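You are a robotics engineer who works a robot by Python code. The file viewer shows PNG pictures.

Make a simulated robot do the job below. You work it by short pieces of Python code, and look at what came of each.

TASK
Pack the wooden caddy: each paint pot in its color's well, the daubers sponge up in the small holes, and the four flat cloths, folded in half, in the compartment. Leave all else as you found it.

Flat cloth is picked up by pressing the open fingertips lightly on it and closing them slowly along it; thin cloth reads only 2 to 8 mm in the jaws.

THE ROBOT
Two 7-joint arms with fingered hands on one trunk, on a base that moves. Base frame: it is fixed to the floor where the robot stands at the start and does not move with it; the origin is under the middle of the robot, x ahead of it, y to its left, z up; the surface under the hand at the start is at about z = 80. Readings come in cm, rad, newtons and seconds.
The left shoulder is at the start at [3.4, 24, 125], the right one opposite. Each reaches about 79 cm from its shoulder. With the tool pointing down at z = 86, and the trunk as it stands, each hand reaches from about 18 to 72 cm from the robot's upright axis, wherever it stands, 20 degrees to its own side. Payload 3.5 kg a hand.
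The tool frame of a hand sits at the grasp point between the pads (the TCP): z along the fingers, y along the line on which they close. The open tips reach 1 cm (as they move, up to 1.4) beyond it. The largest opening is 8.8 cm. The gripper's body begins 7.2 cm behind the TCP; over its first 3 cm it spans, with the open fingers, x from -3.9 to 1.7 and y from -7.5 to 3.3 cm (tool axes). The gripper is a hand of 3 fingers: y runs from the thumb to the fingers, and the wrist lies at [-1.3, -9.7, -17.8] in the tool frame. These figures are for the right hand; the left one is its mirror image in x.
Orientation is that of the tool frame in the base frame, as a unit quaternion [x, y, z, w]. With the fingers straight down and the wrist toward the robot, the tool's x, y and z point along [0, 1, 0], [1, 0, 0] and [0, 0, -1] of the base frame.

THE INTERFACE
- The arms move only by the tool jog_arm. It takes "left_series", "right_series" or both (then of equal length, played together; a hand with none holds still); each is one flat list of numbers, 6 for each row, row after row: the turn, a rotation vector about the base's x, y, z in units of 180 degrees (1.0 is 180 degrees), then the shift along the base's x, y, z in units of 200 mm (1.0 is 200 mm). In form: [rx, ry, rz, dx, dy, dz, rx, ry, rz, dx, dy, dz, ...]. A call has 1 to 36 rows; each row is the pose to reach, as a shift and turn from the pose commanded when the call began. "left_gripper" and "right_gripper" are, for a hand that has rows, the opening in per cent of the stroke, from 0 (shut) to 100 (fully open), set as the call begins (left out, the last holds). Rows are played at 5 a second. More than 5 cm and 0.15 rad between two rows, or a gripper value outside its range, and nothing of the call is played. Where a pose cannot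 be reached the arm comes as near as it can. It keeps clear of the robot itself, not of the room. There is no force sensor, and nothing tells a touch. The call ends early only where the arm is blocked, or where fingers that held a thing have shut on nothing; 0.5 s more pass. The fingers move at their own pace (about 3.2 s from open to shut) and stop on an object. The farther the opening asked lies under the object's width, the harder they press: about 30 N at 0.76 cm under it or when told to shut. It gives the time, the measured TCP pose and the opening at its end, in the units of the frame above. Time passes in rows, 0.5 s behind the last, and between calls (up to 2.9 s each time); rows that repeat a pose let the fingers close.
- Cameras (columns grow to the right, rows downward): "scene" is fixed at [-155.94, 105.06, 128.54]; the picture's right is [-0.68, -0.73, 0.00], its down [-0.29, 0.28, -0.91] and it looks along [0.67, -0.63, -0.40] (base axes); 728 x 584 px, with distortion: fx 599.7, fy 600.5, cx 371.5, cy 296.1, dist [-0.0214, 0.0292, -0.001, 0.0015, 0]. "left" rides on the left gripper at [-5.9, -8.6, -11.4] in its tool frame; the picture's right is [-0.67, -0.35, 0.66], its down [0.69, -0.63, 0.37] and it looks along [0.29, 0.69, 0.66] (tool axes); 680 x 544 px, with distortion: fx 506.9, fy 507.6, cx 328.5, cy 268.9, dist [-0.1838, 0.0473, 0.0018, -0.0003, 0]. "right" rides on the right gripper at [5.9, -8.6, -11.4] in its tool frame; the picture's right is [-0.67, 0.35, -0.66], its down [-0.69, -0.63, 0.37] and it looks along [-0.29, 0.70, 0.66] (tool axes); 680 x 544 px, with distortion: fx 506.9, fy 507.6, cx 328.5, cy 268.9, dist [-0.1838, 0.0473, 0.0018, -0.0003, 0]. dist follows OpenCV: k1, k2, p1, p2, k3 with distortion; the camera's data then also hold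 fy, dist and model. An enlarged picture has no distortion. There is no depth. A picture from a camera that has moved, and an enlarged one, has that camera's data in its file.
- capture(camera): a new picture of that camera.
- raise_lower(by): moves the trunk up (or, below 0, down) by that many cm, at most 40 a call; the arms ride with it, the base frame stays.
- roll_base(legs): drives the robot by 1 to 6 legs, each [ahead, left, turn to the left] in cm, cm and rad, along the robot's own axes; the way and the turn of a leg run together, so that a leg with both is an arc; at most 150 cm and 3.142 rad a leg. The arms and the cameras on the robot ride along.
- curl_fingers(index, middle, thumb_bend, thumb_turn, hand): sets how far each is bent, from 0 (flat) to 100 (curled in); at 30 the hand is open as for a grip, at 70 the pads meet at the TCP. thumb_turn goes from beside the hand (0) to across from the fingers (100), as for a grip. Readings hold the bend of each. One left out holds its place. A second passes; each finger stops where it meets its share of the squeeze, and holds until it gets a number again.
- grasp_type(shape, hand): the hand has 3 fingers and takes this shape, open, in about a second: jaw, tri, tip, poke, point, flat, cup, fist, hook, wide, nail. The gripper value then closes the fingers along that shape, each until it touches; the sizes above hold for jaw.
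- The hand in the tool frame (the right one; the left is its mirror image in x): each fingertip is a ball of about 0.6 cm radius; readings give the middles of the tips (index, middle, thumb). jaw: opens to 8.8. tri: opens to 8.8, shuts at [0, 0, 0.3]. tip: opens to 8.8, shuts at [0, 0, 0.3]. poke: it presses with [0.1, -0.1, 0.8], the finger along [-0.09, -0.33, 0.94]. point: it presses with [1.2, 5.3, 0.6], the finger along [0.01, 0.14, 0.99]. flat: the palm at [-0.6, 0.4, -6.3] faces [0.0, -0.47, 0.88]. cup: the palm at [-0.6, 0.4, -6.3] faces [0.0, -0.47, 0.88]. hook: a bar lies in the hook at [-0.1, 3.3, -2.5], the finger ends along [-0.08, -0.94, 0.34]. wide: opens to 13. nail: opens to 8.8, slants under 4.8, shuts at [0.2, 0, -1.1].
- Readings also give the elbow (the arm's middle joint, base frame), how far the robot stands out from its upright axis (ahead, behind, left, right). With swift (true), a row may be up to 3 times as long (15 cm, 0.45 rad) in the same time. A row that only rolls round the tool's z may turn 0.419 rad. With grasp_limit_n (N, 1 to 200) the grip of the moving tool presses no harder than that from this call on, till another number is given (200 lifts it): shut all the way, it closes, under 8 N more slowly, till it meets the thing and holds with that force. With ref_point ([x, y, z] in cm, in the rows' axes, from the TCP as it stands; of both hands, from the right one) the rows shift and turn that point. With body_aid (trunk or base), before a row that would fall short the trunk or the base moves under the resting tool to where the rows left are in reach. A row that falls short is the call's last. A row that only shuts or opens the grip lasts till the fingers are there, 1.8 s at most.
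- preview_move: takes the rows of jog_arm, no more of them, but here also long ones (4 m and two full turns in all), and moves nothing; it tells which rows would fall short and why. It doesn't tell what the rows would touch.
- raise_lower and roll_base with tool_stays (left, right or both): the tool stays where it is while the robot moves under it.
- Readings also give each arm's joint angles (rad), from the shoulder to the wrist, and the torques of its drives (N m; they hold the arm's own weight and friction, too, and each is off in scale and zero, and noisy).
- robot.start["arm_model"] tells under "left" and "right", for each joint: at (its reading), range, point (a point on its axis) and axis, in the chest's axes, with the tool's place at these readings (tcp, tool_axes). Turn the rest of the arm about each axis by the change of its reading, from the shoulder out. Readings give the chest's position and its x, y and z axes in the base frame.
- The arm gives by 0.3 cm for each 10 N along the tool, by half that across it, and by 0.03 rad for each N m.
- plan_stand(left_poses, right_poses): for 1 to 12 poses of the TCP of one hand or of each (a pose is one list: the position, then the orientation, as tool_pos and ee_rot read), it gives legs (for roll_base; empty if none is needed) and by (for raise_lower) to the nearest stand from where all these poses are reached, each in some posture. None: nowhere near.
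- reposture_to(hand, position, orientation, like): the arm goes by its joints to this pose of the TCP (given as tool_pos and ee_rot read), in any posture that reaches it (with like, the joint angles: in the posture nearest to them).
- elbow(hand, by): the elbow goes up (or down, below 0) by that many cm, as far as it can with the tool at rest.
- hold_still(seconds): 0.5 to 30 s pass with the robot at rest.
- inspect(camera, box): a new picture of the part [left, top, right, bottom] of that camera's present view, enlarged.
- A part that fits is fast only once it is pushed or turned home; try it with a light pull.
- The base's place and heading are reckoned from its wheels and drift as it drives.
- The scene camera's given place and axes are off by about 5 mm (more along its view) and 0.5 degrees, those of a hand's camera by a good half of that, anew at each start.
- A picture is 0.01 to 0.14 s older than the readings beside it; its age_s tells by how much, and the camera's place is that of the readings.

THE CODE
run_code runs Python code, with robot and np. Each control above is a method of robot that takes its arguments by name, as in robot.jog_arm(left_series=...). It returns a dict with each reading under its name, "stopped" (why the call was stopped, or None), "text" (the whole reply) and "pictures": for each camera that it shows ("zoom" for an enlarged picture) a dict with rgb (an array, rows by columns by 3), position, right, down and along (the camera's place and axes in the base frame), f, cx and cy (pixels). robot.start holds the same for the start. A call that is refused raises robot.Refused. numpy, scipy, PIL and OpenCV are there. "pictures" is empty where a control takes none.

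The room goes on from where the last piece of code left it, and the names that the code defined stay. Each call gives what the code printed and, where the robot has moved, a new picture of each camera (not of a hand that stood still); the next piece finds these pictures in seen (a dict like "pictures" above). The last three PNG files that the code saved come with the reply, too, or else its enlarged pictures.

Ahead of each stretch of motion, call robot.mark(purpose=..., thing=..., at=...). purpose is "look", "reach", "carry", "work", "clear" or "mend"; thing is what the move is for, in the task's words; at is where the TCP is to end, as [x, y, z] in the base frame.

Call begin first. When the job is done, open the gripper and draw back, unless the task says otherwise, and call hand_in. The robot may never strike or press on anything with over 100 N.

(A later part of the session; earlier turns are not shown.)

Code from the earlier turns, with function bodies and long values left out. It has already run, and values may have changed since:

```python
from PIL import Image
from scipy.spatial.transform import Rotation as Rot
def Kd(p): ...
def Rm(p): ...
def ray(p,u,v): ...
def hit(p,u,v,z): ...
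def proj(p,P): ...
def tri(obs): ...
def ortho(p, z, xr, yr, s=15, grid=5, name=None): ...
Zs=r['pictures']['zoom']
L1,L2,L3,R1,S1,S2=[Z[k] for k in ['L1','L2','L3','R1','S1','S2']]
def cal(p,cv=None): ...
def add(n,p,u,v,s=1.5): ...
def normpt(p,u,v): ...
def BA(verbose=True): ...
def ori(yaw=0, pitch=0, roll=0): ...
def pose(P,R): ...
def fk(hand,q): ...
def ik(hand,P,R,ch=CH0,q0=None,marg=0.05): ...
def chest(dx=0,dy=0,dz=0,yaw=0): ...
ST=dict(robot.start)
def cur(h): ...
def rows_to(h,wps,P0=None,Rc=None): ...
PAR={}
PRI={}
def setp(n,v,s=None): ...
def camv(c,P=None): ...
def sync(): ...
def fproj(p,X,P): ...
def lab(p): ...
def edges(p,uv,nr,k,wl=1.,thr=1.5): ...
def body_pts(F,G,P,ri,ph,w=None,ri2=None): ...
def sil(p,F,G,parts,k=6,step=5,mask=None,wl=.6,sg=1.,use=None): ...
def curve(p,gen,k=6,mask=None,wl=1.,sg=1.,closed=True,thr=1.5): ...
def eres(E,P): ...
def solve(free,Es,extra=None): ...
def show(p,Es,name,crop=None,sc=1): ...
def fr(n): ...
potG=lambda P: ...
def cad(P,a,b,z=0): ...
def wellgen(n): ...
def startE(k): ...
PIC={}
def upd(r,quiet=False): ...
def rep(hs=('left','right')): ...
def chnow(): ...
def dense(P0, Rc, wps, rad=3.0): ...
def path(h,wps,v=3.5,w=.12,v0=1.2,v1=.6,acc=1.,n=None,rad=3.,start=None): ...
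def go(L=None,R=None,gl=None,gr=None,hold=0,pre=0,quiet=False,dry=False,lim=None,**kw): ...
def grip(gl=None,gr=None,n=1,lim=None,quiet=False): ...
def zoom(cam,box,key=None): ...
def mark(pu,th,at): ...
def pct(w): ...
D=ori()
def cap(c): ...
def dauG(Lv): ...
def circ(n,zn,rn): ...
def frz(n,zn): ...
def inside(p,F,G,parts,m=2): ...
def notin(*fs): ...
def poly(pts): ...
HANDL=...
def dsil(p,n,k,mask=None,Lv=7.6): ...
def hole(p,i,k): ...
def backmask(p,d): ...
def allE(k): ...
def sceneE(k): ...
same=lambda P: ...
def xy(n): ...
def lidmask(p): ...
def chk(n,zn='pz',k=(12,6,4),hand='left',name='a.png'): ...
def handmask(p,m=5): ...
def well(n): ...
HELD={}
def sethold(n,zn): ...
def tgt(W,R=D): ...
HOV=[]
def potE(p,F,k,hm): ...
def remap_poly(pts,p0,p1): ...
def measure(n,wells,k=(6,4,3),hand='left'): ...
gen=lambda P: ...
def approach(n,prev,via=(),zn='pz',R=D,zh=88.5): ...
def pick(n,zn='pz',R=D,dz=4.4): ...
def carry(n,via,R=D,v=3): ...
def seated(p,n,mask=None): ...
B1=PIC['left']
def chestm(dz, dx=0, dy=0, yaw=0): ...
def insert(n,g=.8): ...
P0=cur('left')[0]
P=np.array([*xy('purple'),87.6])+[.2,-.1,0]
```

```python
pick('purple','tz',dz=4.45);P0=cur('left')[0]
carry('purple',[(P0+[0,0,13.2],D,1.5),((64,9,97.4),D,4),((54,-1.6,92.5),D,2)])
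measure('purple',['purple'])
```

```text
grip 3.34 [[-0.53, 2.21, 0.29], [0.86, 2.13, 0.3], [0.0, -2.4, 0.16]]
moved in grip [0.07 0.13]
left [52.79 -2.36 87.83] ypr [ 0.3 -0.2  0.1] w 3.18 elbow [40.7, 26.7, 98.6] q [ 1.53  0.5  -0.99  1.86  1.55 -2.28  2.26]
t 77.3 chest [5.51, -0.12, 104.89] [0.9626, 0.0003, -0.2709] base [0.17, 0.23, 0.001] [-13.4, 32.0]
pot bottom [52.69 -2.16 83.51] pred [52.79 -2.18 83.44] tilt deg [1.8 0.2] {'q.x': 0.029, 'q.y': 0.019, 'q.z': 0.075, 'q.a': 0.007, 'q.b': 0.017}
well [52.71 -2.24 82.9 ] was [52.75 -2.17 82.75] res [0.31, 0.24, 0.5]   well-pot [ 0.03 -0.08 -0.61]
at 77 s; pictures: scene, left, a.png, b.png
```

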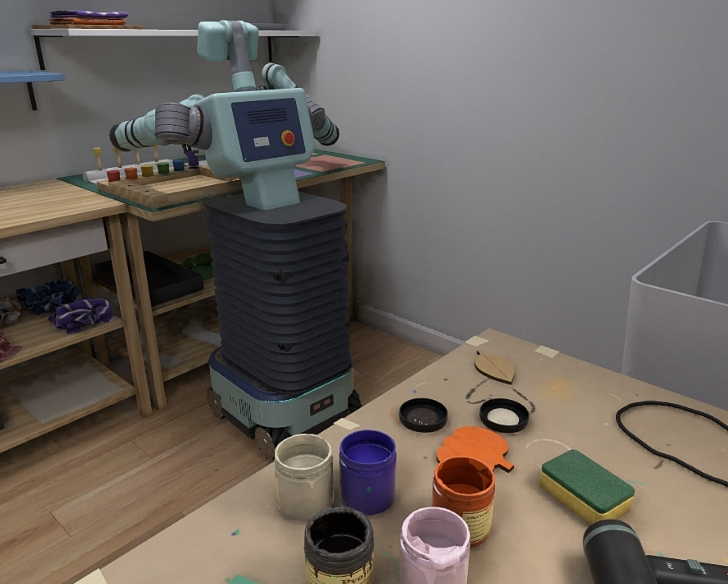

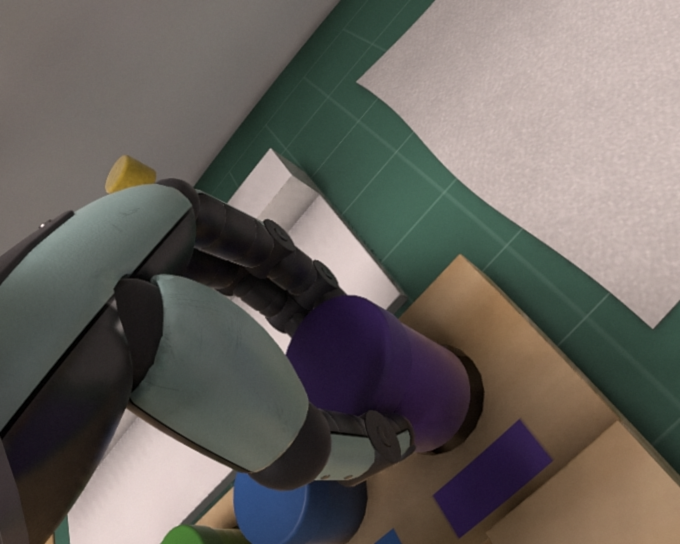

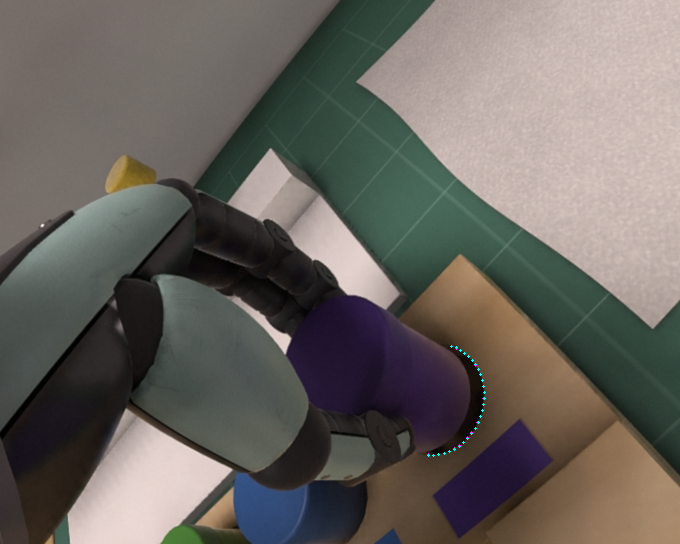

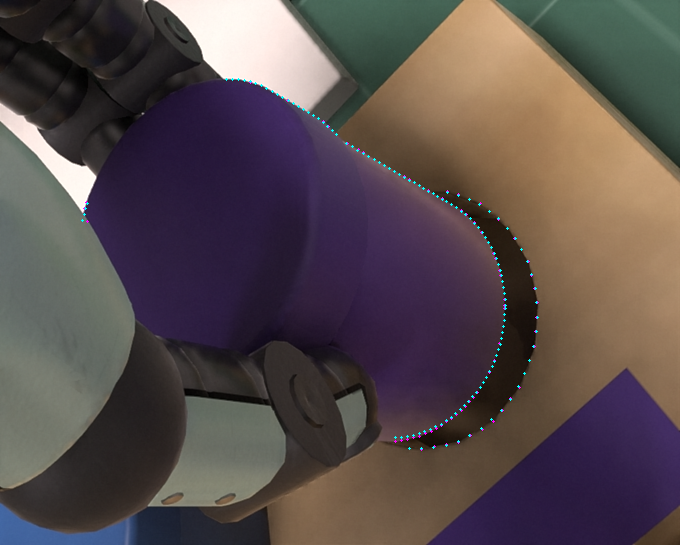

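```python
PAR['c.z']=82.8;solve(['c.x','c.y'],HOV[-1][1]);print(well('purple'));PU=PIC['left']
insert('purple')
PAR['c.x'],PAR['c.y'],PAR['c.z']=50.95,22.56,82.77
```

```text
[52.75857679 -2.20648547 82.8       ]
left [52.87 -2.29 85.38] ypr [ 0.4  0.2 -1.3] w 3.18 elbow [40.1, 27.2, 96.6] q [ 1.47  0.49 -1.    1.87  1.44 -2.21  2.22]
t 78.7 chest [5.52, -0.12, 104.89] [0.9626, 0.0003, -0.271] base [0.17, 0.23, 0.001] [-13.4, 32.0]
aim [52.85 -2.3  85.38]
at 79 s; pictures: scene, left
```

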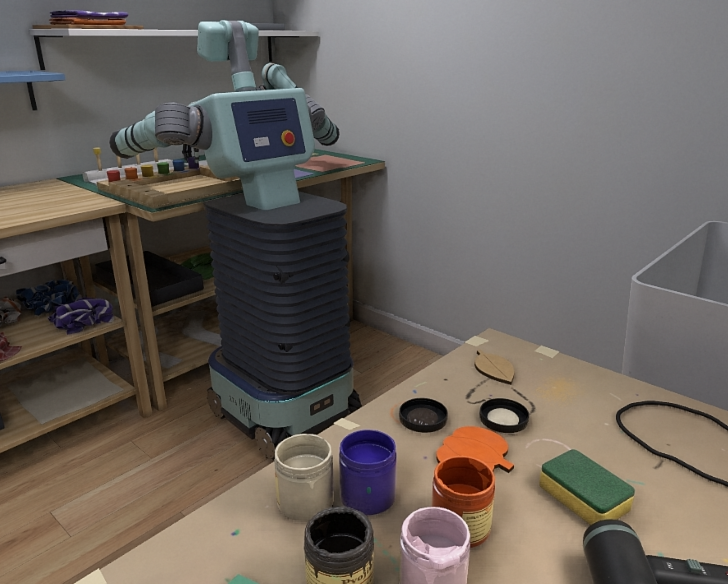

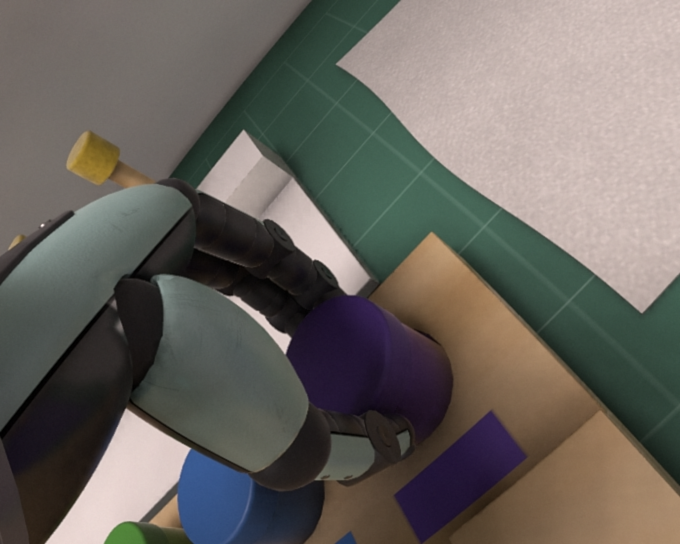

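```python
S4=zoom('scene',[90,145,260,225],'S4');S5=zoom('scene',[160,140,260,220],'S5');S6=zoom('scene',[280,130,400,200],'S6')
def tocad(X):
    c,s=np.cos(PAR['c.yaw']),np.sin(PAR['c.yaw']);d=np.array(X)-[PAR['c.x'],PAR['c.y'],0];return np.array([c*d[0]+s*d[1],-s*d[0]+c*d[1],d[2]])
PU2=cap('left')
for n,o in dict(blkLi=[(L3,306,458),(B1,520,510),(S1,397,361)],blkRo=[(PU,618,421),(PU2,600,411)],blkRi=[(PU,487,537),(S2,508,266),(HOV[0][0],653,399)],FR=[(PU,461,255),(R1,136,442),(HOV[0][0],569,144)],FL=[(L3,146,378),(S1,193,375)]).items():
    X,e=tri([(cal(p),u,v) for p,u,v in o]);print(n,X.round(2),tocad(X).round(2),e)
cS1,cS2,cZs=cal(S1),cal(S2),cal(Zs)
for z in (83.7,83.9,84.1):
    print(z,[tocad(hit(p,u,v,z))[:2].round(1) for p,u,v in [(cS1,435,402),(cS1,561,442),(cS1,598,483),(cS1,709,462),(cS1,279,378),(cS1,397,361)]])
```

```text
blkLi [45.17 27.5  83.99] [-5.4   5.35 83.99] [0.08, 0.14, 0.23]
blkRo [47.92 -7.01 83.61] [ -5.17 -29.27  83.61] [0.01, 0.01]
blkRi [47.39 -1.88 83.99] [ -5.32 -24.11  83.99] [0.04, 0.0, 0.04]
FR [56.95 -6.39 82.53] [  3.88 -29.31  82.53] [0.01, 0.03, 0.02]
FL [53.91 33.47 82.74] [ 3.75 10.67 82.74] [0.0, 0.0]
83.7 [array([-13.7,   7.6]), array([-24.8,   7.6]), array([-32.5,  10.2]), array([-32.6,   5.1]), array([-4. , 10.1]), array([-4.6,  4.7])]
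83.9 [array([-14.6,   8. ]), array([-25.5,   8. ]), array([-33.3,  10.6]), array([-33.4,   5.5]), array([-4.9, 10.5]), array([-5.5,  5.1])]
84.1 [array([-15.4,   8.4]), array([-26.3,   8.4]), array([-34.,  11.]), array([-34.1,   6. ]), array([-5.8, 10.9]), array([-6.4,  5.6])]
at 79 s; pictures: 170_zoom.png, 171_zoom.png, 172_zoom.png
```

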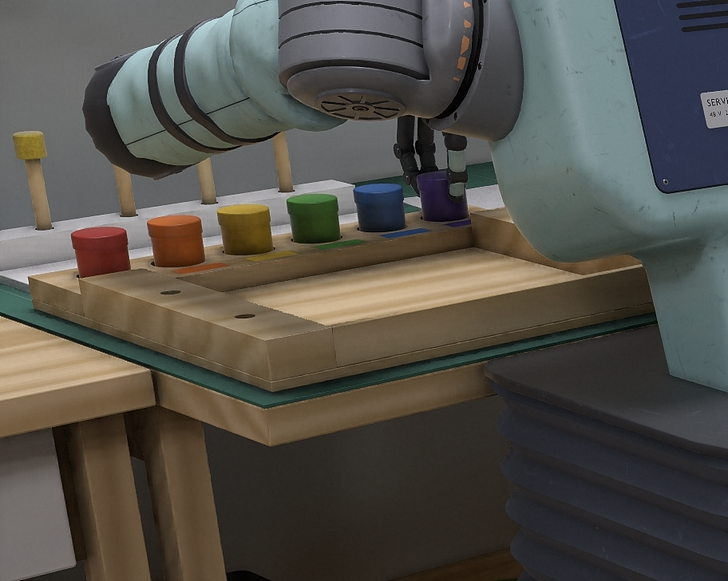

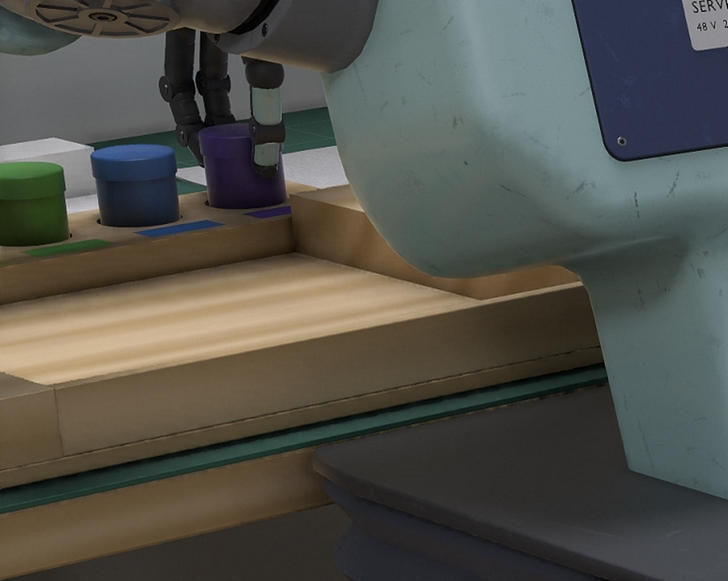

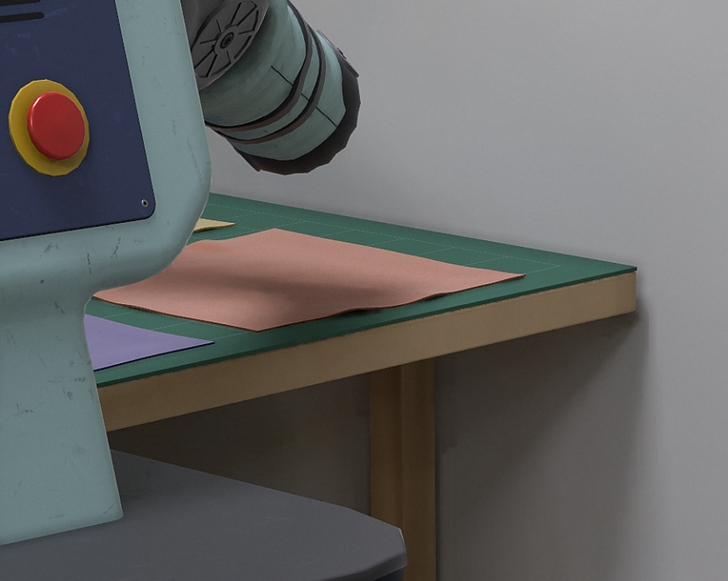

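```python
setp('zs',83.95)
HO=dict(LF=(-14.7,8.05),LN=(-25.6,8.05),RF=(-14.7,-26.65),RN=(-25.6,-26.65))
for n,(a,b) in HO.items():
    X=cad(PAR,a,b);setp(n+'.x',X[0]);setp(n+'.y',X[1]);print(n,X.round(2))
def track(h,wps,ch,q0,P0,Rc):
    pa=path(h,wps,start=(P0,Rc));q=np.array(q0);worst=0;zmin=999
    for P,R in pa:
        q,e,pts=ik(h,P,R,ch,q);worst=max(worst,e);zmin=min(zmin,pts[3][2])
    return q,worst,pts,zmin
qs=[1.1,.59,-.79,1.46,1.05,-1.6,1.37]
for dz in (-5,-10,-14):
    ch=chestm(dz)
    for n in ['d1','d4']:
        q,e,pts=ik('left',[*xy(n),90.3],D,ch,qs);print(dz,n,round(e,2),q.round(2))
    for n,ys in [('LF',(0,-40,-70)),('LN',(-60,-90,-120)),('RF',(0,-40,-70)),('RN',(-30,-60,-90))]:
        for y in ys:
            q,e,pts,zm=track('left',[([*xy(n),96],ori(y)),([*xy(n),90.4],ori(y))],ch,qs,np.array([62.6,11.7,97]),D)
            print('  ',n,y,round(e,2),q.round(2),'elbow',pts[3].round(0),'wrist',pts[5].round(0))
```

```text
LF [35.71 29.52 82.77]
LN [24.83 28.73 82.77]
RF [38.22 -5.09 82.77]
RN [27.35 -5.88 82.77]
-5 d1 0.0 [ 1.09  0.65 -0.73  0.94  1.11 -1.14  0.74]
-5 d4 0.31 [ 1.49  0.05 -1.19  0.2   1.29 -0.92  0.84]
   LF 0 0.36 [-0.05  0.77 -0.04  2.43  1.04 -1.78  1.12] elbow [ 3. 45. 98.] wrist [ 26.  31. 108.]
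   LF -40 0.0 [ 0.01  1.39 -0.26  2.25  1.43 -0.92  0.28] elbow [  6.  53. 113.] wrist [ 29.  37. 108.]
   LF -70 0.0 [ 0.12  1.25 -0.21  2.07  1.97 -1.25 -0.42] elbow [  8.  52. 109.] wrist [ 34.  39. 108.]
   LN -60 0.0 [-0.91  1.95  0.26  2.41  1.58 -0.21 -0.36] elbow [  7.  52. 129.] wrist [ 21.  38. 108.]
   LN -90 0.0 [-0.24  1.28  0.    2.3   2.11 -1.37 -0.7 ] elbow [  1.  53. 111.] wrist [ 26.  38. 108.]
   LN -120 0.0 [ 0.07  1.3  -0.25  2.2   2.35 -1.71 -0.94] elbow [  7.  53. 111.] wrist [ 31.  36. 108.]
   RF 0 0.0 [ 1.02  0.26 -1.19  1.95  1.2  -2.35  2.41] elbow [ 30.  24. 103.] wrist [ 29.  -4. 108.]
   RF -40 0.0 [ 0.93  0.43 -1.08  2.03  1.01 -1.68  1.35] elbow [ 29.  30. 102.] wrist [ 32.   2. 108.]
   RF -70 0.0 [ 0.91  0.47 -0.98  1.93  1.27 -1.42  0.58] elbow [ 29.  32. 102.] wrist [ 36.   4. 108.]
   RN -30 0.0 [ 0.97  0.31 -1.35  2.27  1.06 -2.18  2.08] elbow [ 29.  26. 101.] wrist [ 20.   0. 108.]
   RN -60 0.0 [ 0.87  0.43 -1.2   2.27  1.02 -1.7   1.22] elbow [ 27.  31. 100.] wrist [ 24.   3. 108.]
   RN -90 0.0 [ 0.86  0.46 -1.08  2.16  1.35 -1.47  0.47] elbow [ 27.  32. 101.] wrist [ 29.   4. 108.]
-10 d1 0.0 [ 1.12  0.75 -0.66  1.14  1.18 -1.34  0.86]
-10 d4 0.0 [ 1.43  0.24 -0.83  0.72  1.   -1.32  1.11]
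   LF 0 2.81 [ 0.07  1.06 -0.    2.46  1.29 -1.75  1.31] elbow [ 8. 50. 99.] wrist [ 28.  32. 108.]
   LF -40 0.0 [-0.05  1.15  0.15  2.36  1.65 -1.38  0.35] elbow [  5.  52. 102.] wrist [ 29.  37. 108.]
   LF -70 0.0 [ 0.09  1.14  0.09  2.17  2.08 -1.58 -0.2 ] elbow [  8.  51. 102.] wrist [ 34.  39. 108.]
   LN -60 1.82 [-1.1   1.65  0.74  2.46  1.94 -0.61 -0.48] elbow [  1.  53. 121.] wrist [ 22.  39. 108.]
   LN -90 0.0 [-0.21  1.07  0.31  2.41  2.31 -1.8  -0.39] elbow [  1.  51. 101.] wrist [ 26.  38. 108.]
   LN -120 0.0 [ 0.02  1.2   0.06  2.31  2.56 -2.01 -0.66] elbow [  7.  52. 103.] wrist [ 31.  36. 108.]
   RF 0 0.0 [ 1.36  0.35 -1.28  2.06  1.54 -2.4   2.71] elbow [ 36.  24. 106.] wrist [ 29.  -4. 108.]
   RF -40 0.0 [ 1.07  0.45 -1.03  2.14  1.19 -1.87  1.5 ] elbow [32. 29. 99.] wrist [ 32.   2. 108.]
   RF -70 0.0 [ 1.    0.47 -0.88  2.05  1.39 -1.61  0.72] elbow [31. 31. 98.] wrist [ 36.   4. 108.]
   RN -30 0.0 [ 1.28  0.32 -1.35  2.37  1.39 -2.31  2.41] elbow [ 35.  24. 103.] wrist [ 20.   0. 108.]
   RN -60 0.0 [ 1.04  0.42 -1.14  2.38  1.22 -1.89  1.42] elbow [32. 29. 98.] wrist [ 24.   3. 108.]
   RN -90 0.0 [ 0.96  0.44 -0.98  2.27  1.48 -1.67  0.65] elbow [30. 30. 97.] wrist [ 29.   4. 108.]
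-14 d1 0.0 [ 1.17  0.81 -0.61  1.26  1.25 -1.48  0.94]
-14 d4 0.0 [ 1.47  0.32 -0.79  0.9   1.06 -1.5   1.2 ]
   LF 0 2.31 [-1.1   1.96  1.03  2.46  1.17 -1.03  1.62] elbow [ 12.  52. 120.] wrist [ 28.  32. 108.]
   LF -40 0.0 [ 0.03  1.05  0.33  2.43  1.84 -1.68  0.49] elbow [ 7. 51. 96.] wrist [ 29.  37. 108.]
   LF -70 0.0 [ 0.15  1.07  0.26  2.24  2.22 -1.81 -0.01] elbow [10. 51. 96.] wrist [ 34.  39. 108.]
   LN -60 2.95 [-1.1   1.53  0.96  2.46  2.19 -0.85 -0.49] elbow [ -0.  53. 116.] wrist [ 24.  40. 108.]
   LN -90 0.0 [-0.38  1.33  0.52  2.46  2.41 -1.53 -0.51] elbow [  2.  54. 105.] wrist [ 26.  38. 108.]
   LN -120 0.66 [-0.06  1.49  0.2   2.37  2.65 -1.74 -0.83] elbow [  8.  54. 108.] wrist [ 31.  36. 108.]
   RF 0 0.0 [ 1.62  0.4  -1.32  2.12  1.73 -2.34  2.82] elbow [ 39.  23. 108.] wrist [ 29.  -4. 108.]
   RF -40 0.0 [ 1.23  0.47 -0.99  2.21  1.36 -1.98  1.65] elbow [36. 29. 99.] wrist [ 32.   2. 108.]
   RF -70 0.0 [ 1.1   0.48 -0.82  2.12  1.51 -1.74  0.86] elbow [34. 30. 96.] wrist [ 36.   4. 108.]
   RN -30 0.0 [ 1.57  0.34 -1.33  2.43  1.6  -2.29  2.59] elbow [ 38.  22. 106.] wrist [ 20.   0. 108.]
   RN -60 0.0 [ 1.22  0.41 -1.09  2.44  1.41 -1.99  1.61] elbow [35. 27. 98.] wrist [ 24.   3. 108.]
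   RN -90 0.0 [ 1.08  0.42 -0.91  2.33  1.61 -1.79  0.81] elbow [33. 29. 94.] wrist [ 29.   4. 108.]
at 79 s; pictures: none, as the robot has not moved
```

```python
P0=cur('left')[0]
mark('clear','purple paint pot',P0+[0,0,9])
grip(gl=pct(5.9),quiet=True)
upd(robot.raise_lower(by=9))
def dhover(n): return np.array([PAR[n+'.x']+.12,PAR[n+'.y']-.12,93.3])
P=dhover('d4');mark('reach','dauber',P-[0,0,2.7])
go(L=[(P+[-3,-.8,1],D,2),(P,D)],gl=pct(4.4),quiet=True);rep(['left'])
def dchk(n,mask=HANDL):
    p=cap('left');old=xy(n)
    for k in (10,6,4):
        E=dsil(p,n,k,notin(mask));solve([n+'.x',n+'.y'],[E])
    print(n,old.round(2),'->',xy(n).round(2),'n',len(E['e']),'res',np.median(abs(eres(E,PAR))).round(2));show(p,[E],'a.png');return p
dchk('d4');
```

```text
left [52.97 -2.28 94.27] ypr [ 0.4  0.4 -1.5] w 6.02 elbow [36.5, 27.4, 108.6] q [ 1.4   0.48 -1.09  1.71  1.33 -1.95  2.04]
right [ 50.14 -31.12 105.77] ypr [ 0.2 -0.4  0.2] w 8.77 elbow [19.6, -51.2, 116.9] q [ 1.02  1.48 -0.54  2.05  1.75 -1.63  1.32]
t 81.8 chest [1.64, -0.15, 114.79] [0.9896, 0.0002, -0.1435] base [0.17, 0.23, 0.001] [-22.4, 23.0]
left [70.5   3.7  93.43] ypr [-0.  -0.1 -0.1] w 4.38 elbow [37.2, 22.1, 110.8] q [ 1.51  0.33 -0.99  0.81  1.17 -1.36  1.19]
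t 84.6 chest [1.65, -0.15, 114.79] [0.9897, 0.0002, -0.1435] base [0.17, 0.23, 0.001] [-22.4, 23.0]
d4 [70.59  3.9 ] -> [70.57  3.93] n 77 res 0.25
at 85 s; pictures: scene, right, left, a.png
```

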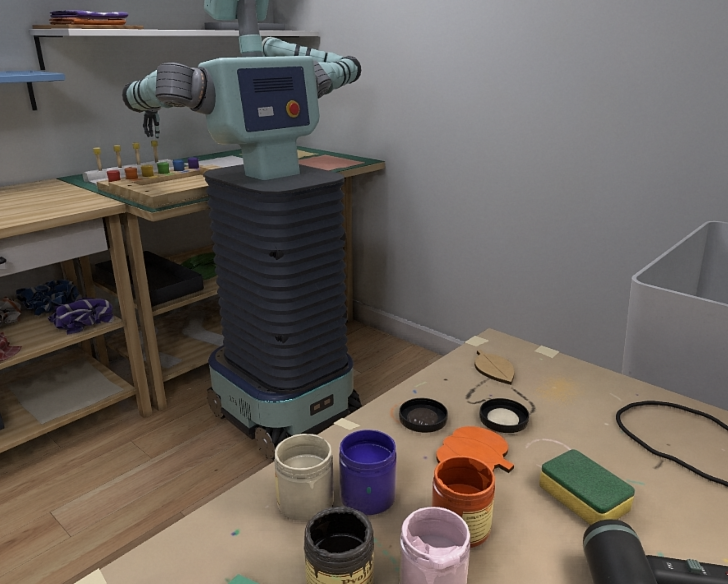

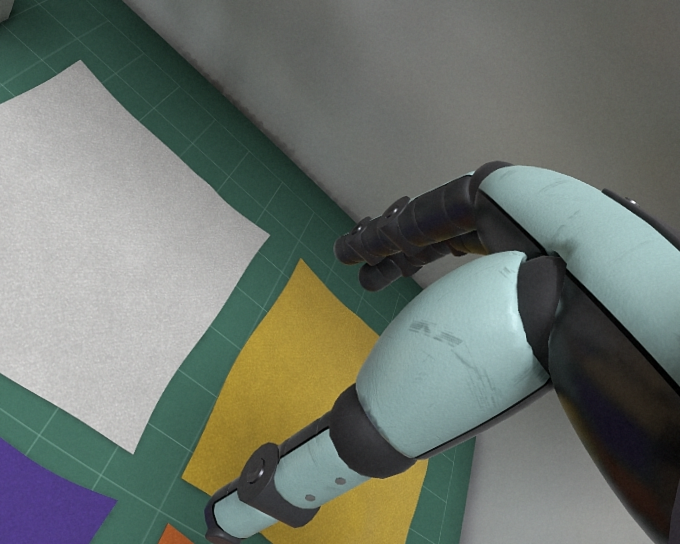

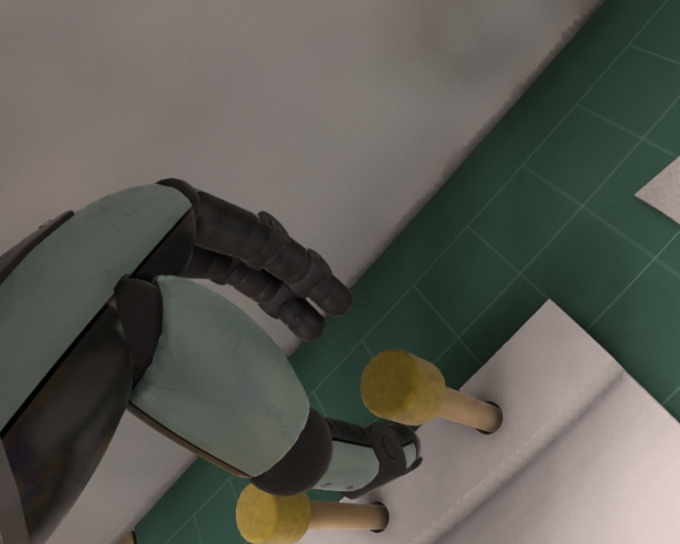

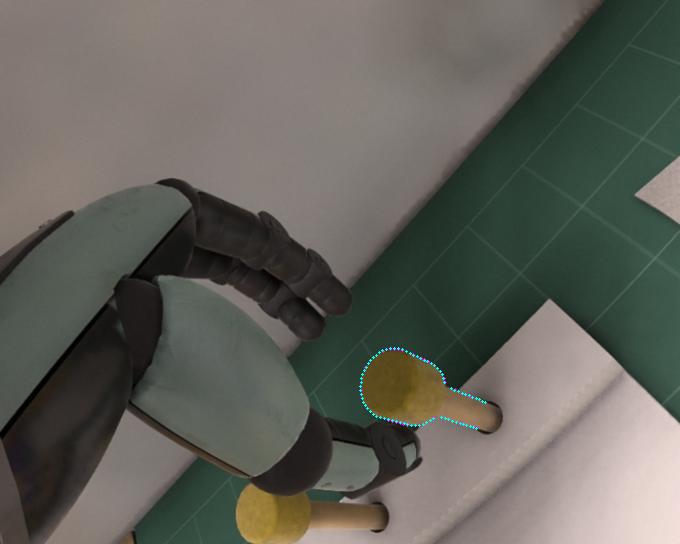

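```python
RA2=cap('right')
def dpick(n):
    P=np.array([PAR[n+'.x'],PAR[n+'.y']-.17,90.5]);mark('reach','dauber',P)
    go(L=[(P,D)],v=1.5,quiet=True)
    grip(gl=pct(1.0),lim=9,quiet=True);w=ST['left_gripper_width'];print('grip',w,ST['left_fingertips'],cur('left')[0])
dpick('d4')
p=zoom('left',[280,270,560,494])
```

```text
grip 1.81 [[-0.49, 1.42, 0.34], [0.95, 1.42, 0.35], [0.03, -1.58, 0.23]] [70.64  3.78 90.53]
at 87 s; pictures: scene, left, 184_zoom.png
```

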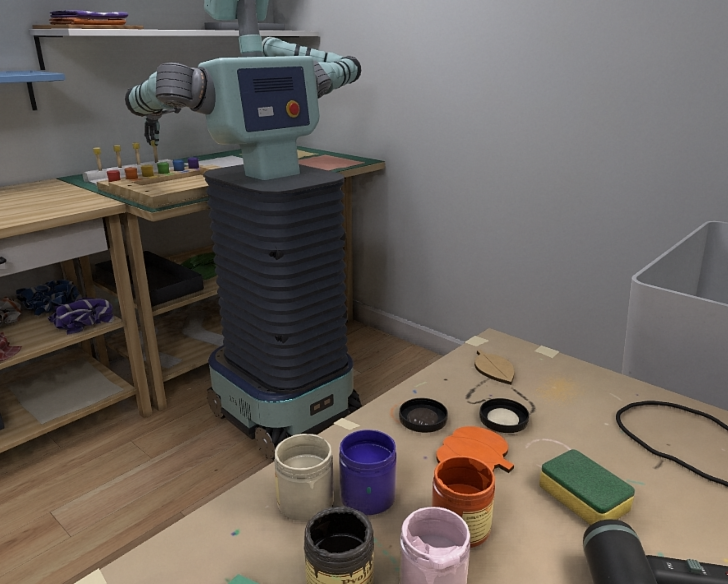

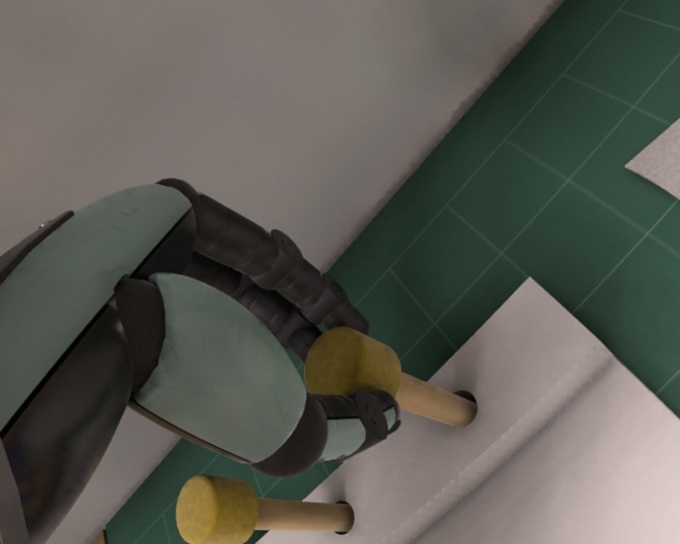

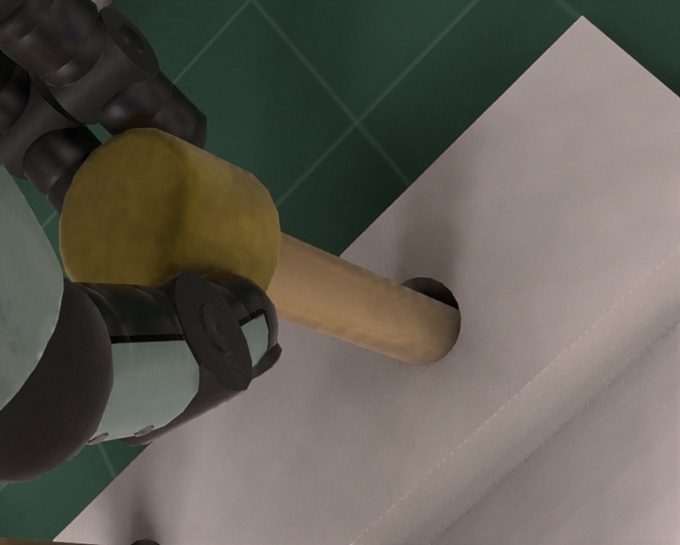

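```python
def dcarry(h,yaw,mid,zh=95.9):
    P0=cur('left')[0];R=ori(yaw);P=np.array([*xy(h),zh])-R.apply([.17,0,0])
    mark('carry','dauber',P-[0,0,5])
    r=go(L=[(P0+[0,0,8],D,2.5),(mid,ori(yaw*.5),5),(P+[0,0,2.4],R,2),(P,R)],v0=.7,quiet=True);rep(['left'])
dcarry('RN',-65,(50,-1,98.6))
p=zoom('left',[280,270,600,526])
```

```text
left [27.25 -5.94 95.88] ypr [-64.8   0.1   0.3] w 1.81 elbow [36.0, 28.7, 107.4] q [ 1.35  0.51 -1.14  2.42  1.42 -1.74  1.49]
t 91.8 chest [1.59, -0.14, 114.72] [0.9896, 0.0002, -0.1436] base [0.17, 0.23, 0.001] [-22.4, 23.0]
at 92 s; pictures: scene, left, 188_zoom.png
```

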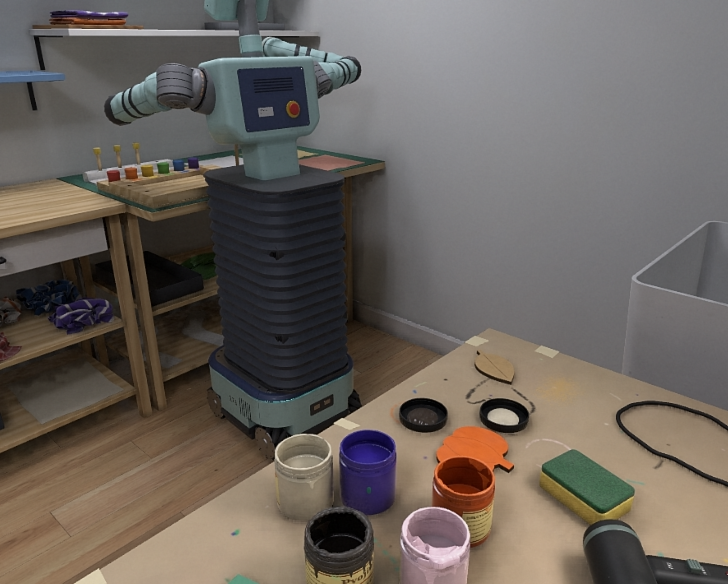

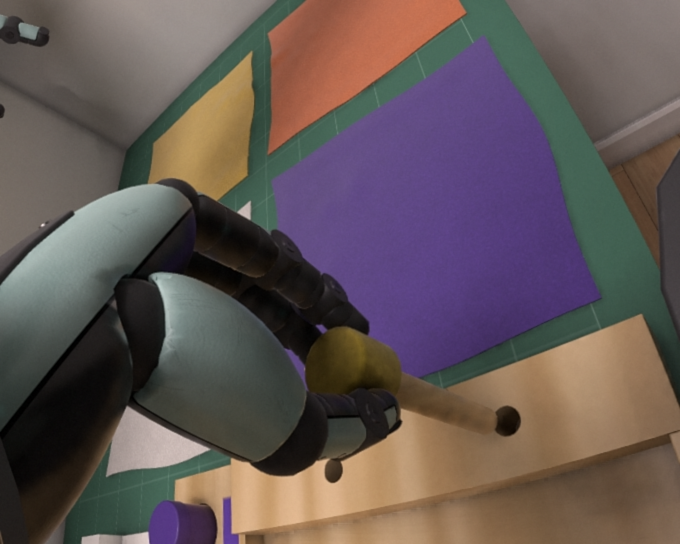

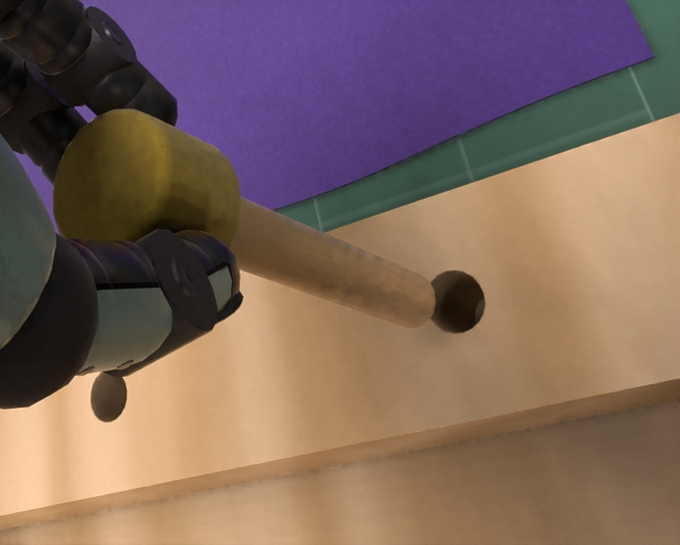

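```python
DP1=cap('left')
DGRIP=[(0,280),(70,205),(165,172),(260,200),(372,310),(372,338),(345,322),(318,328),(302,355),(300,385),(310,390),(385,383),(405,400),(405,430),(345,470),(280,482),(130,420),(50,544),(0,544)]
setp('L',10.6,.3);PRI['rsh']=(.595,.012);setp('rk',.745,.03)
dauF=lambda P:[(P['rs']-.15,0),(P['rs'],-.15),(P['rs'],-P['hs']+.1),(P['rs']-.1,-P['hs']),(P['rsh'],-P['hs']),(P['rsh'],-P['L']+.05),(P['rsh']-.05,-P['L'])]
dauFP=[[0,1,2,3],[4,5,6]]
def dtip(P=None):
    o,R=fr('q')(P or PAR);return o+R@[0,0,-PAR['L']]
def dmeasure(h,freeL=False,init=None):
    p=cap('left');Pt,Rt=cur('left');o=Pt+Rt.apply([.17,0,0])+[0,0,.78]
    setp('q.x',o[0],.3);setp('q.y',o[1],.3);setp('q.z',o[2],.12);setp('q.a',0,.06);setp('q.b',0,.06)
    pz=zoom('left',[290,290,560,506]);hm=remap_poly(DGRIP,p,pz)
    for k in (16,10,6,4):
        E=sil(pz,fr('q'),dauF,dauFP,k,mask=notin(hm),step=4,wl=1.)
        sh=np.linalg.norm(E['gen'](PAR)-fr('q')(PAR)[0],axis=1)
        Es=[dict(p=pz,gen=(lambda P,g=E['gen'],m=m:g(P)[m]),nr=E['nr'][m],e=E['e'][m],sg=1.) for m in (sh<2.5,(sh>=2.5)&(sh<6),(sh>=6)&(sh<9.8),sh>=9.8)]
        sd=solve(['q.x','q.y','q.z','q.a','q.b']+(['L','rsh'] if freeL else []),Es)
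    ins=inside(pz,fr('q'),dauF,dauFP,5);old=xy(h)
    for k in (22,10,5,4):
        Eh=curve(pz,circ(h,'zs','rk'),k,mask=notin(ins),thr=5);solve([h+'.x',h+'.y']+(['rk'] if k<6 else []),[Eh])
    T=dtip();print('head',fr('q')(PAR)[0].round(2),'tilt',np.degrees([PAR['q.a'],PAR['q.b']]).round(2),'tip',T.round(2),'L',round(PAR['L'],2),'rsh',round(PAR['rsh'],3),{a:round(float(b),3) for a,b in sd.items()})
    print('hole',xy(h).round(2),'was',old.round(2),'r',round(PAR['rk'],3),'hole-tip',(np.array([*xy(h),PAR['zs']])-T).round(2),[float(np.median(abs(eres(e,PAR))).round(2)) for e in Es+[Eh] if len(e['e'])])
    HELD['o']=Rt.inv().apply(T-Pt);HELD['R']=Rt.inv()*Rot.from_rotvec([PAR['q.a'],PAR['q.b'],0])
    show(pz,Es+[Eh],'a.png',sc=1.5);return pz
pz=dmeasure('RN',True)
cD=cal(DP1)
for n,(u,v) in dict(blkRo=(231,460),blkRi=(233,535),FR=(175,480),NR=(642,314)).items(): print(n,[tocad(hit(cD,u,v,z)).round(2) for z in ((82.77,) if n=='FR' else (83.95,))])
print('RF',tocad(hit(cD,333,470,83.95)),'RN',tocad([*xy('RN'),0]))
SZ=zoom('scene',[205,130,275,186])
E=sil(SZ,fr('q'),dauF,dauFP,6);show(SZ,[E],'b.png');
```

```text
head [27.4  -5.87 96.65] tilt [ 0.78 -0.5 ] tip [27.49 -5.72 86.12] L 10.53 rsh 0.599 {'q.x': 0.047, 'q.y': 0.032, 'q.z': 0.048, 'q.a': 0.006, 'q.b': 0.011, 'L': 0.226, 'rsh': 0.005}
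hole [27.36 -6.01] was [27.35 -5.88] r 0.723 hole-tip [-0.13 -0.28 -2.17] [0.26, 0.01, 0.0, 0.25, 0.22]
blkRo [array([ -5.11, -29.24,  83.95])]
blkRi [array([ -5.25, -24.07,  83.95])]
FR [array([  3.93, -29.35,  82.77])]
NR [array([-33.09, -29.34,  83.95])]
RF [-14.57606448 -26.79047217  83.95      ] RN [-25.59491317 -26.78066372   0.        ]
at 92 s; pictures: a.png, b.png
```

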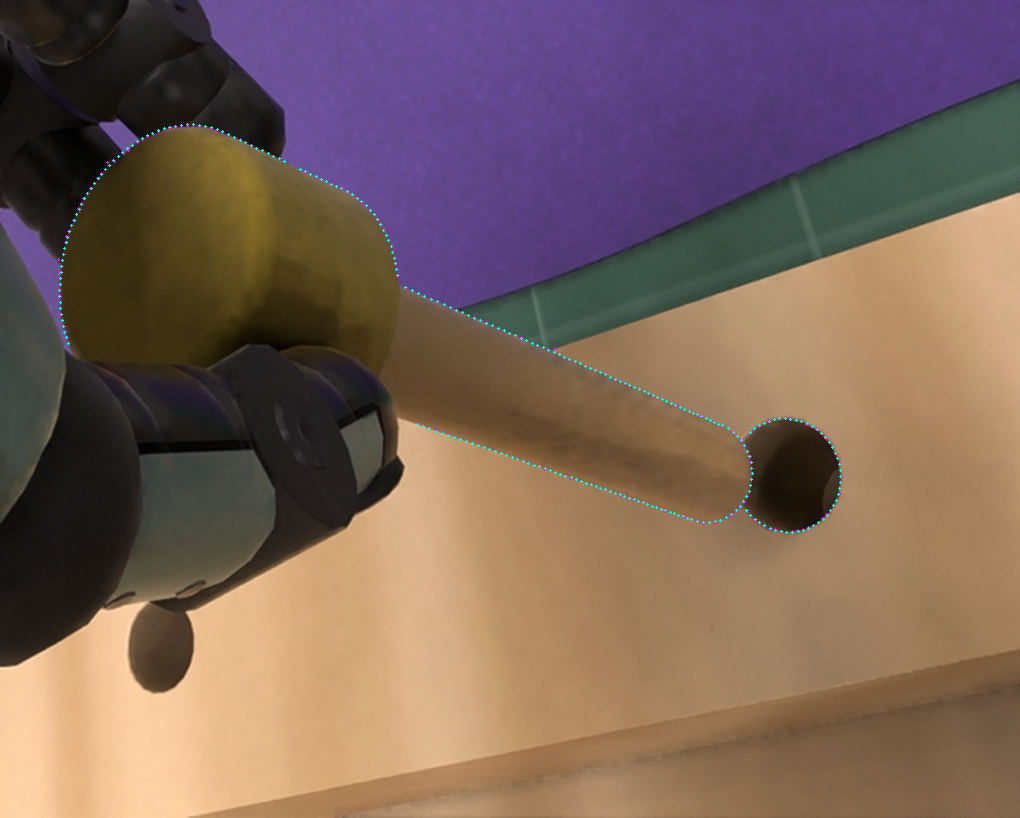

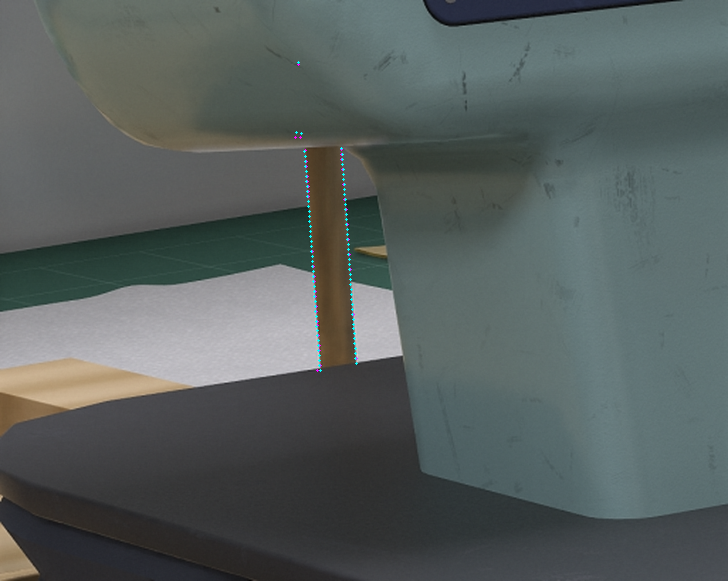

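```python
def dalign(h,up=.4,g=.8):
    Pt,Rt=cur('left');ax=(Rt*HELD['R']).apply([0,0,1]);Rn=Rot.from_rotvec(np.cross(ax,[0,0,1])*g)*Rt
    return tgt(np.array([*xy(h),PAR['zs']+up]),Rn),Rn
P1,Rn=dalign('RN');go(L=[(P1,Rn)],v=.8,v0=.5,v1=.3,quiet=True);rep(['left']);print(P1)
PAR['L']=10.55;PRI['rk']=(.723,.005)
pz=dmeasure('RN')
```

```text
left [27.13 -6.09 94.1 ] ypr [-65.4   0.2  -0.2] w 1.84 elbow [35.2, 29.0, 105.2] q [ 1.28  0.5  -1.16  2.41  1.35 -1.72  1.44]
t 92.8 chest [1.57, -0.14, 114.75] [0.9897, 0.0002, -0.1432] base [0.17, 0.23, 0.001] [-22.4, 23.0]
[27.19023887 -6.11734291 94.11017521]
head [27.22 -6.   94.9 ] tilt [ 0.61 -1.6 ] tip [27.52 -5.89 84.35] L 10.55 rsh 0.599 {'q.x': 0.038, 'q.y': 0.027, 'q.z': 0.042, 'q.a': 0.002, 'q.b': 0.002}
hole [27.36 -6.01] was [27.36 -6.01] r 0.723 hole-tip [-0.15 -0.12 -0.4 ] [0.29, 0.24, 0.01, 0.25, 0.24]
at 93 s; pictures: scene, left, a.png
```

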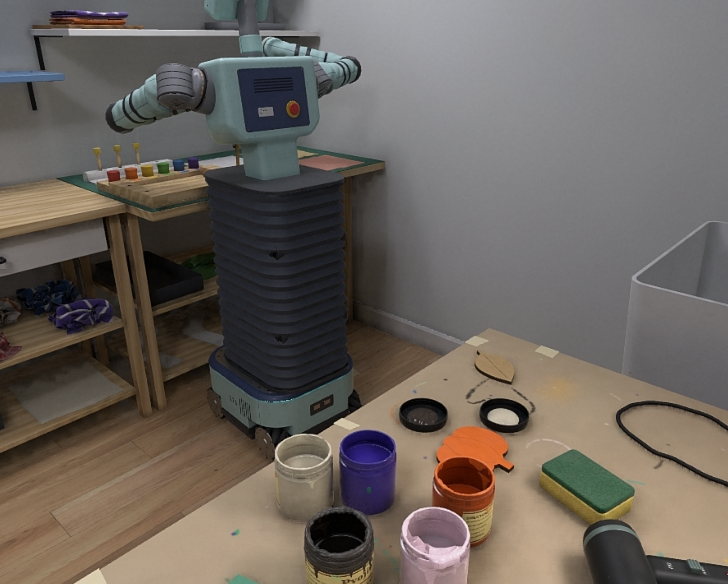

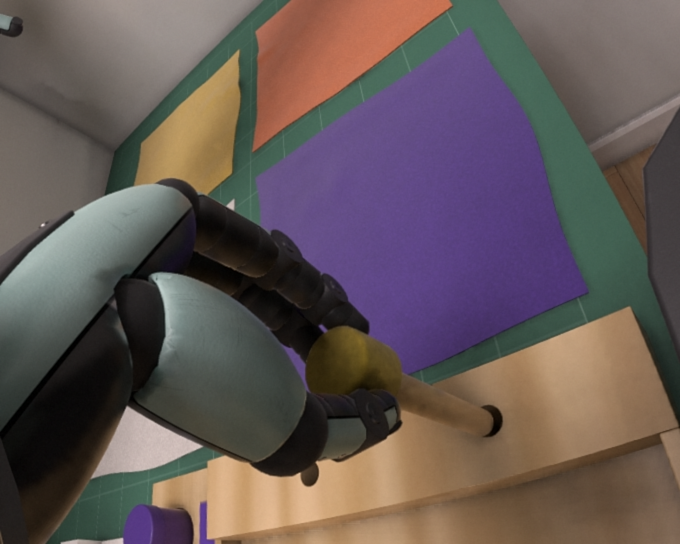

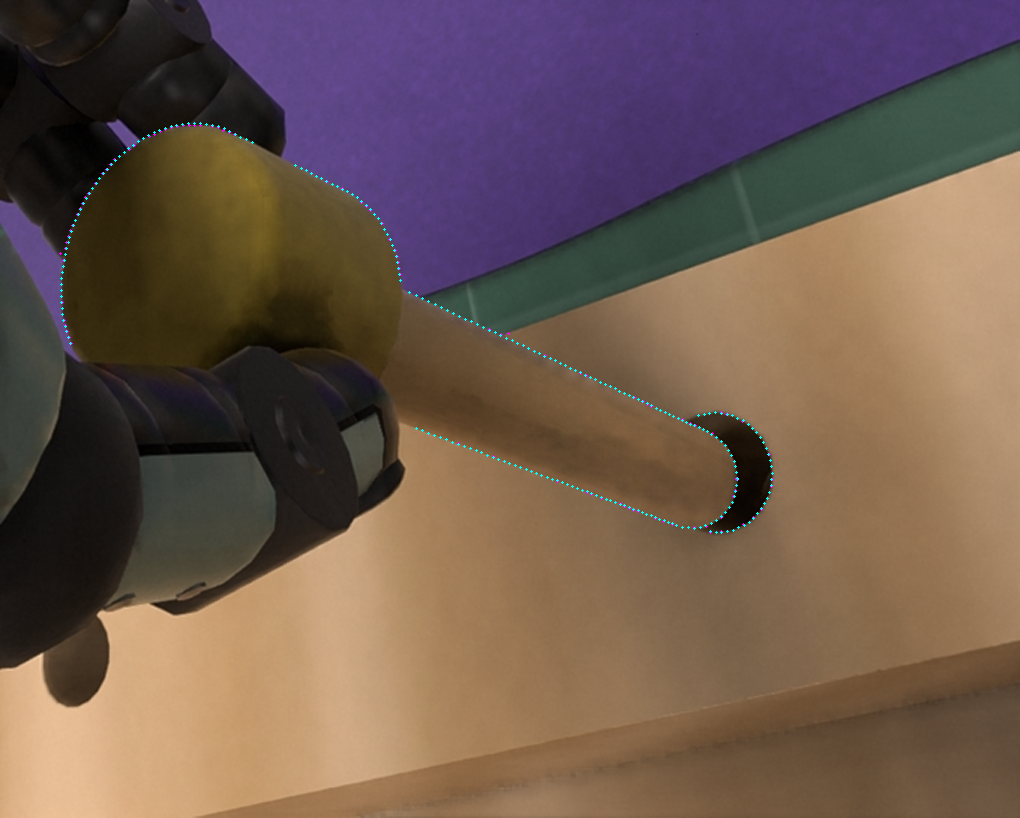

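```python
DP2=PIC['left']
def dinsert(h,depth=2.75,g=0.,up=.25):
    P1,Rn=dalign(h,up,g);Pt,Rt=cur('left')
    ax=(Rn*HELD['R']).apply([0,0,1]);P2=P1-ax*(up+depth)
    mark('carry','dauber',P2)
    pa=path('left',[(P1,Rn)],v=.8,w=.03,v0=.4,v1=.2,n=2);pa+=path('left',[(P2,Rn)],v=.8,v0=.2,v1=.4,acc=.3,start=(P1,Rn))
    upd(robot.jog_arm(left_series=rows_to('left',pa)),True);rep(['left']);print('aim',P2.round(2))
    zoom('left',[290,290,560,506])
dinsert('RN')
```

```text
left [27.07 -6.19 90.9 ] ypr [-65.3   0.2  -0.2] w 1.82 elbow [34.0, 29.5, 102.5] q [ 1.19  0.49 -1.22  2.39  1.23 -1.68  1.38]
t 94.7 chest [1.56, -0.13, 114.75] [0.9897, 0.0002, -0.1431] base [0.17, 0.23, 0.001] [-22.4, 23.0]
aim [27.06 -6.17 90.95]
at 95 s; pictures: scene, left, 200_zoom.png
```

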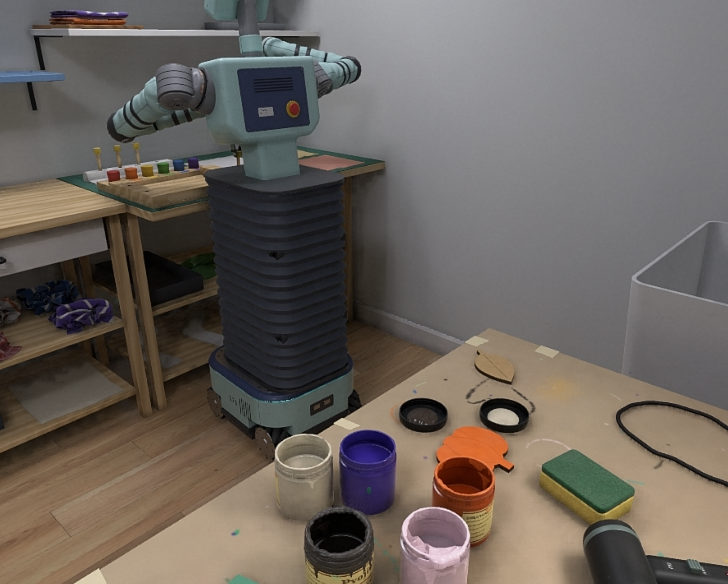

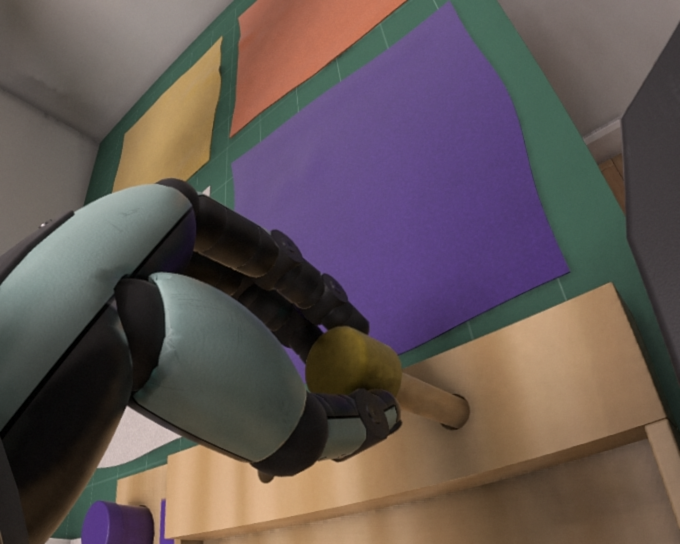

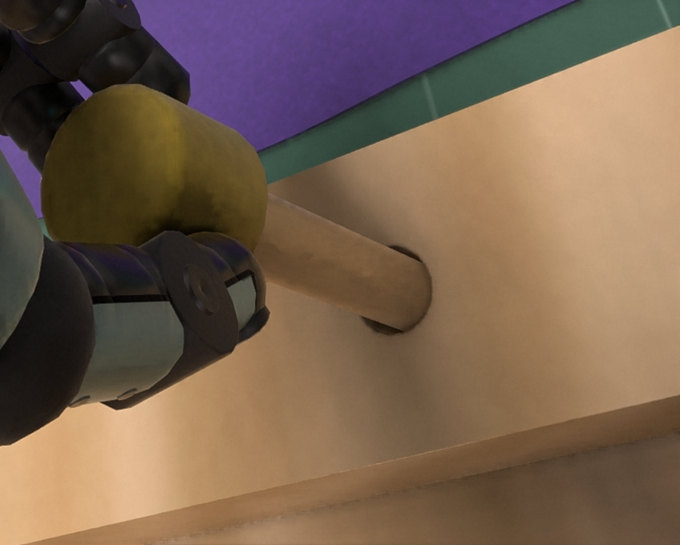

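```python
DP3=cap('left')
def dnext(n,mid):
    P0,R=cur('left');yaw=(R*D.inv()).as_euler('ZYX',degrees=True)[0]
    mark('clear','dauber',P0+[0,0,4])
    grip(gl=pct(4.4),quiet=True);PIC['rel']=cap('left')
    P=dhover(n);mark('reach','dauber',P-[0,0,2.8])
    go(L=[(P0+[0,0,4.8],R,1.5),(mid,ori(yaw*.45),5),(P+[-2.5,0,1],D,2),(P,D)],quiet=True);rep(['left'])
    return dchk(n)
dnext('d3',(50,3,96));Image.fromarray(PIC['rel']['rgb']).save('b.png')
```

```text
left [70.19 11.23 93.24] ypr [ 0.3 -0.  -0.2] w 4.33 elbow [36.5, 28.9, 109.4] q [ 1.4   0.52 -0.93  1.02  1.19 -1.4   1.17]
t 99.9 chest [1.65, -0.12, 114.77] [0.9896, 0.0002, -0.1437] base [0.17, 0.23, 0.001] [-22.4, 23.0]
d3 [69.99 11.38] -> [69.99 11.39] n 79 res 0.23
at 100 s; pictures: scene, left, a.png, b.png
```

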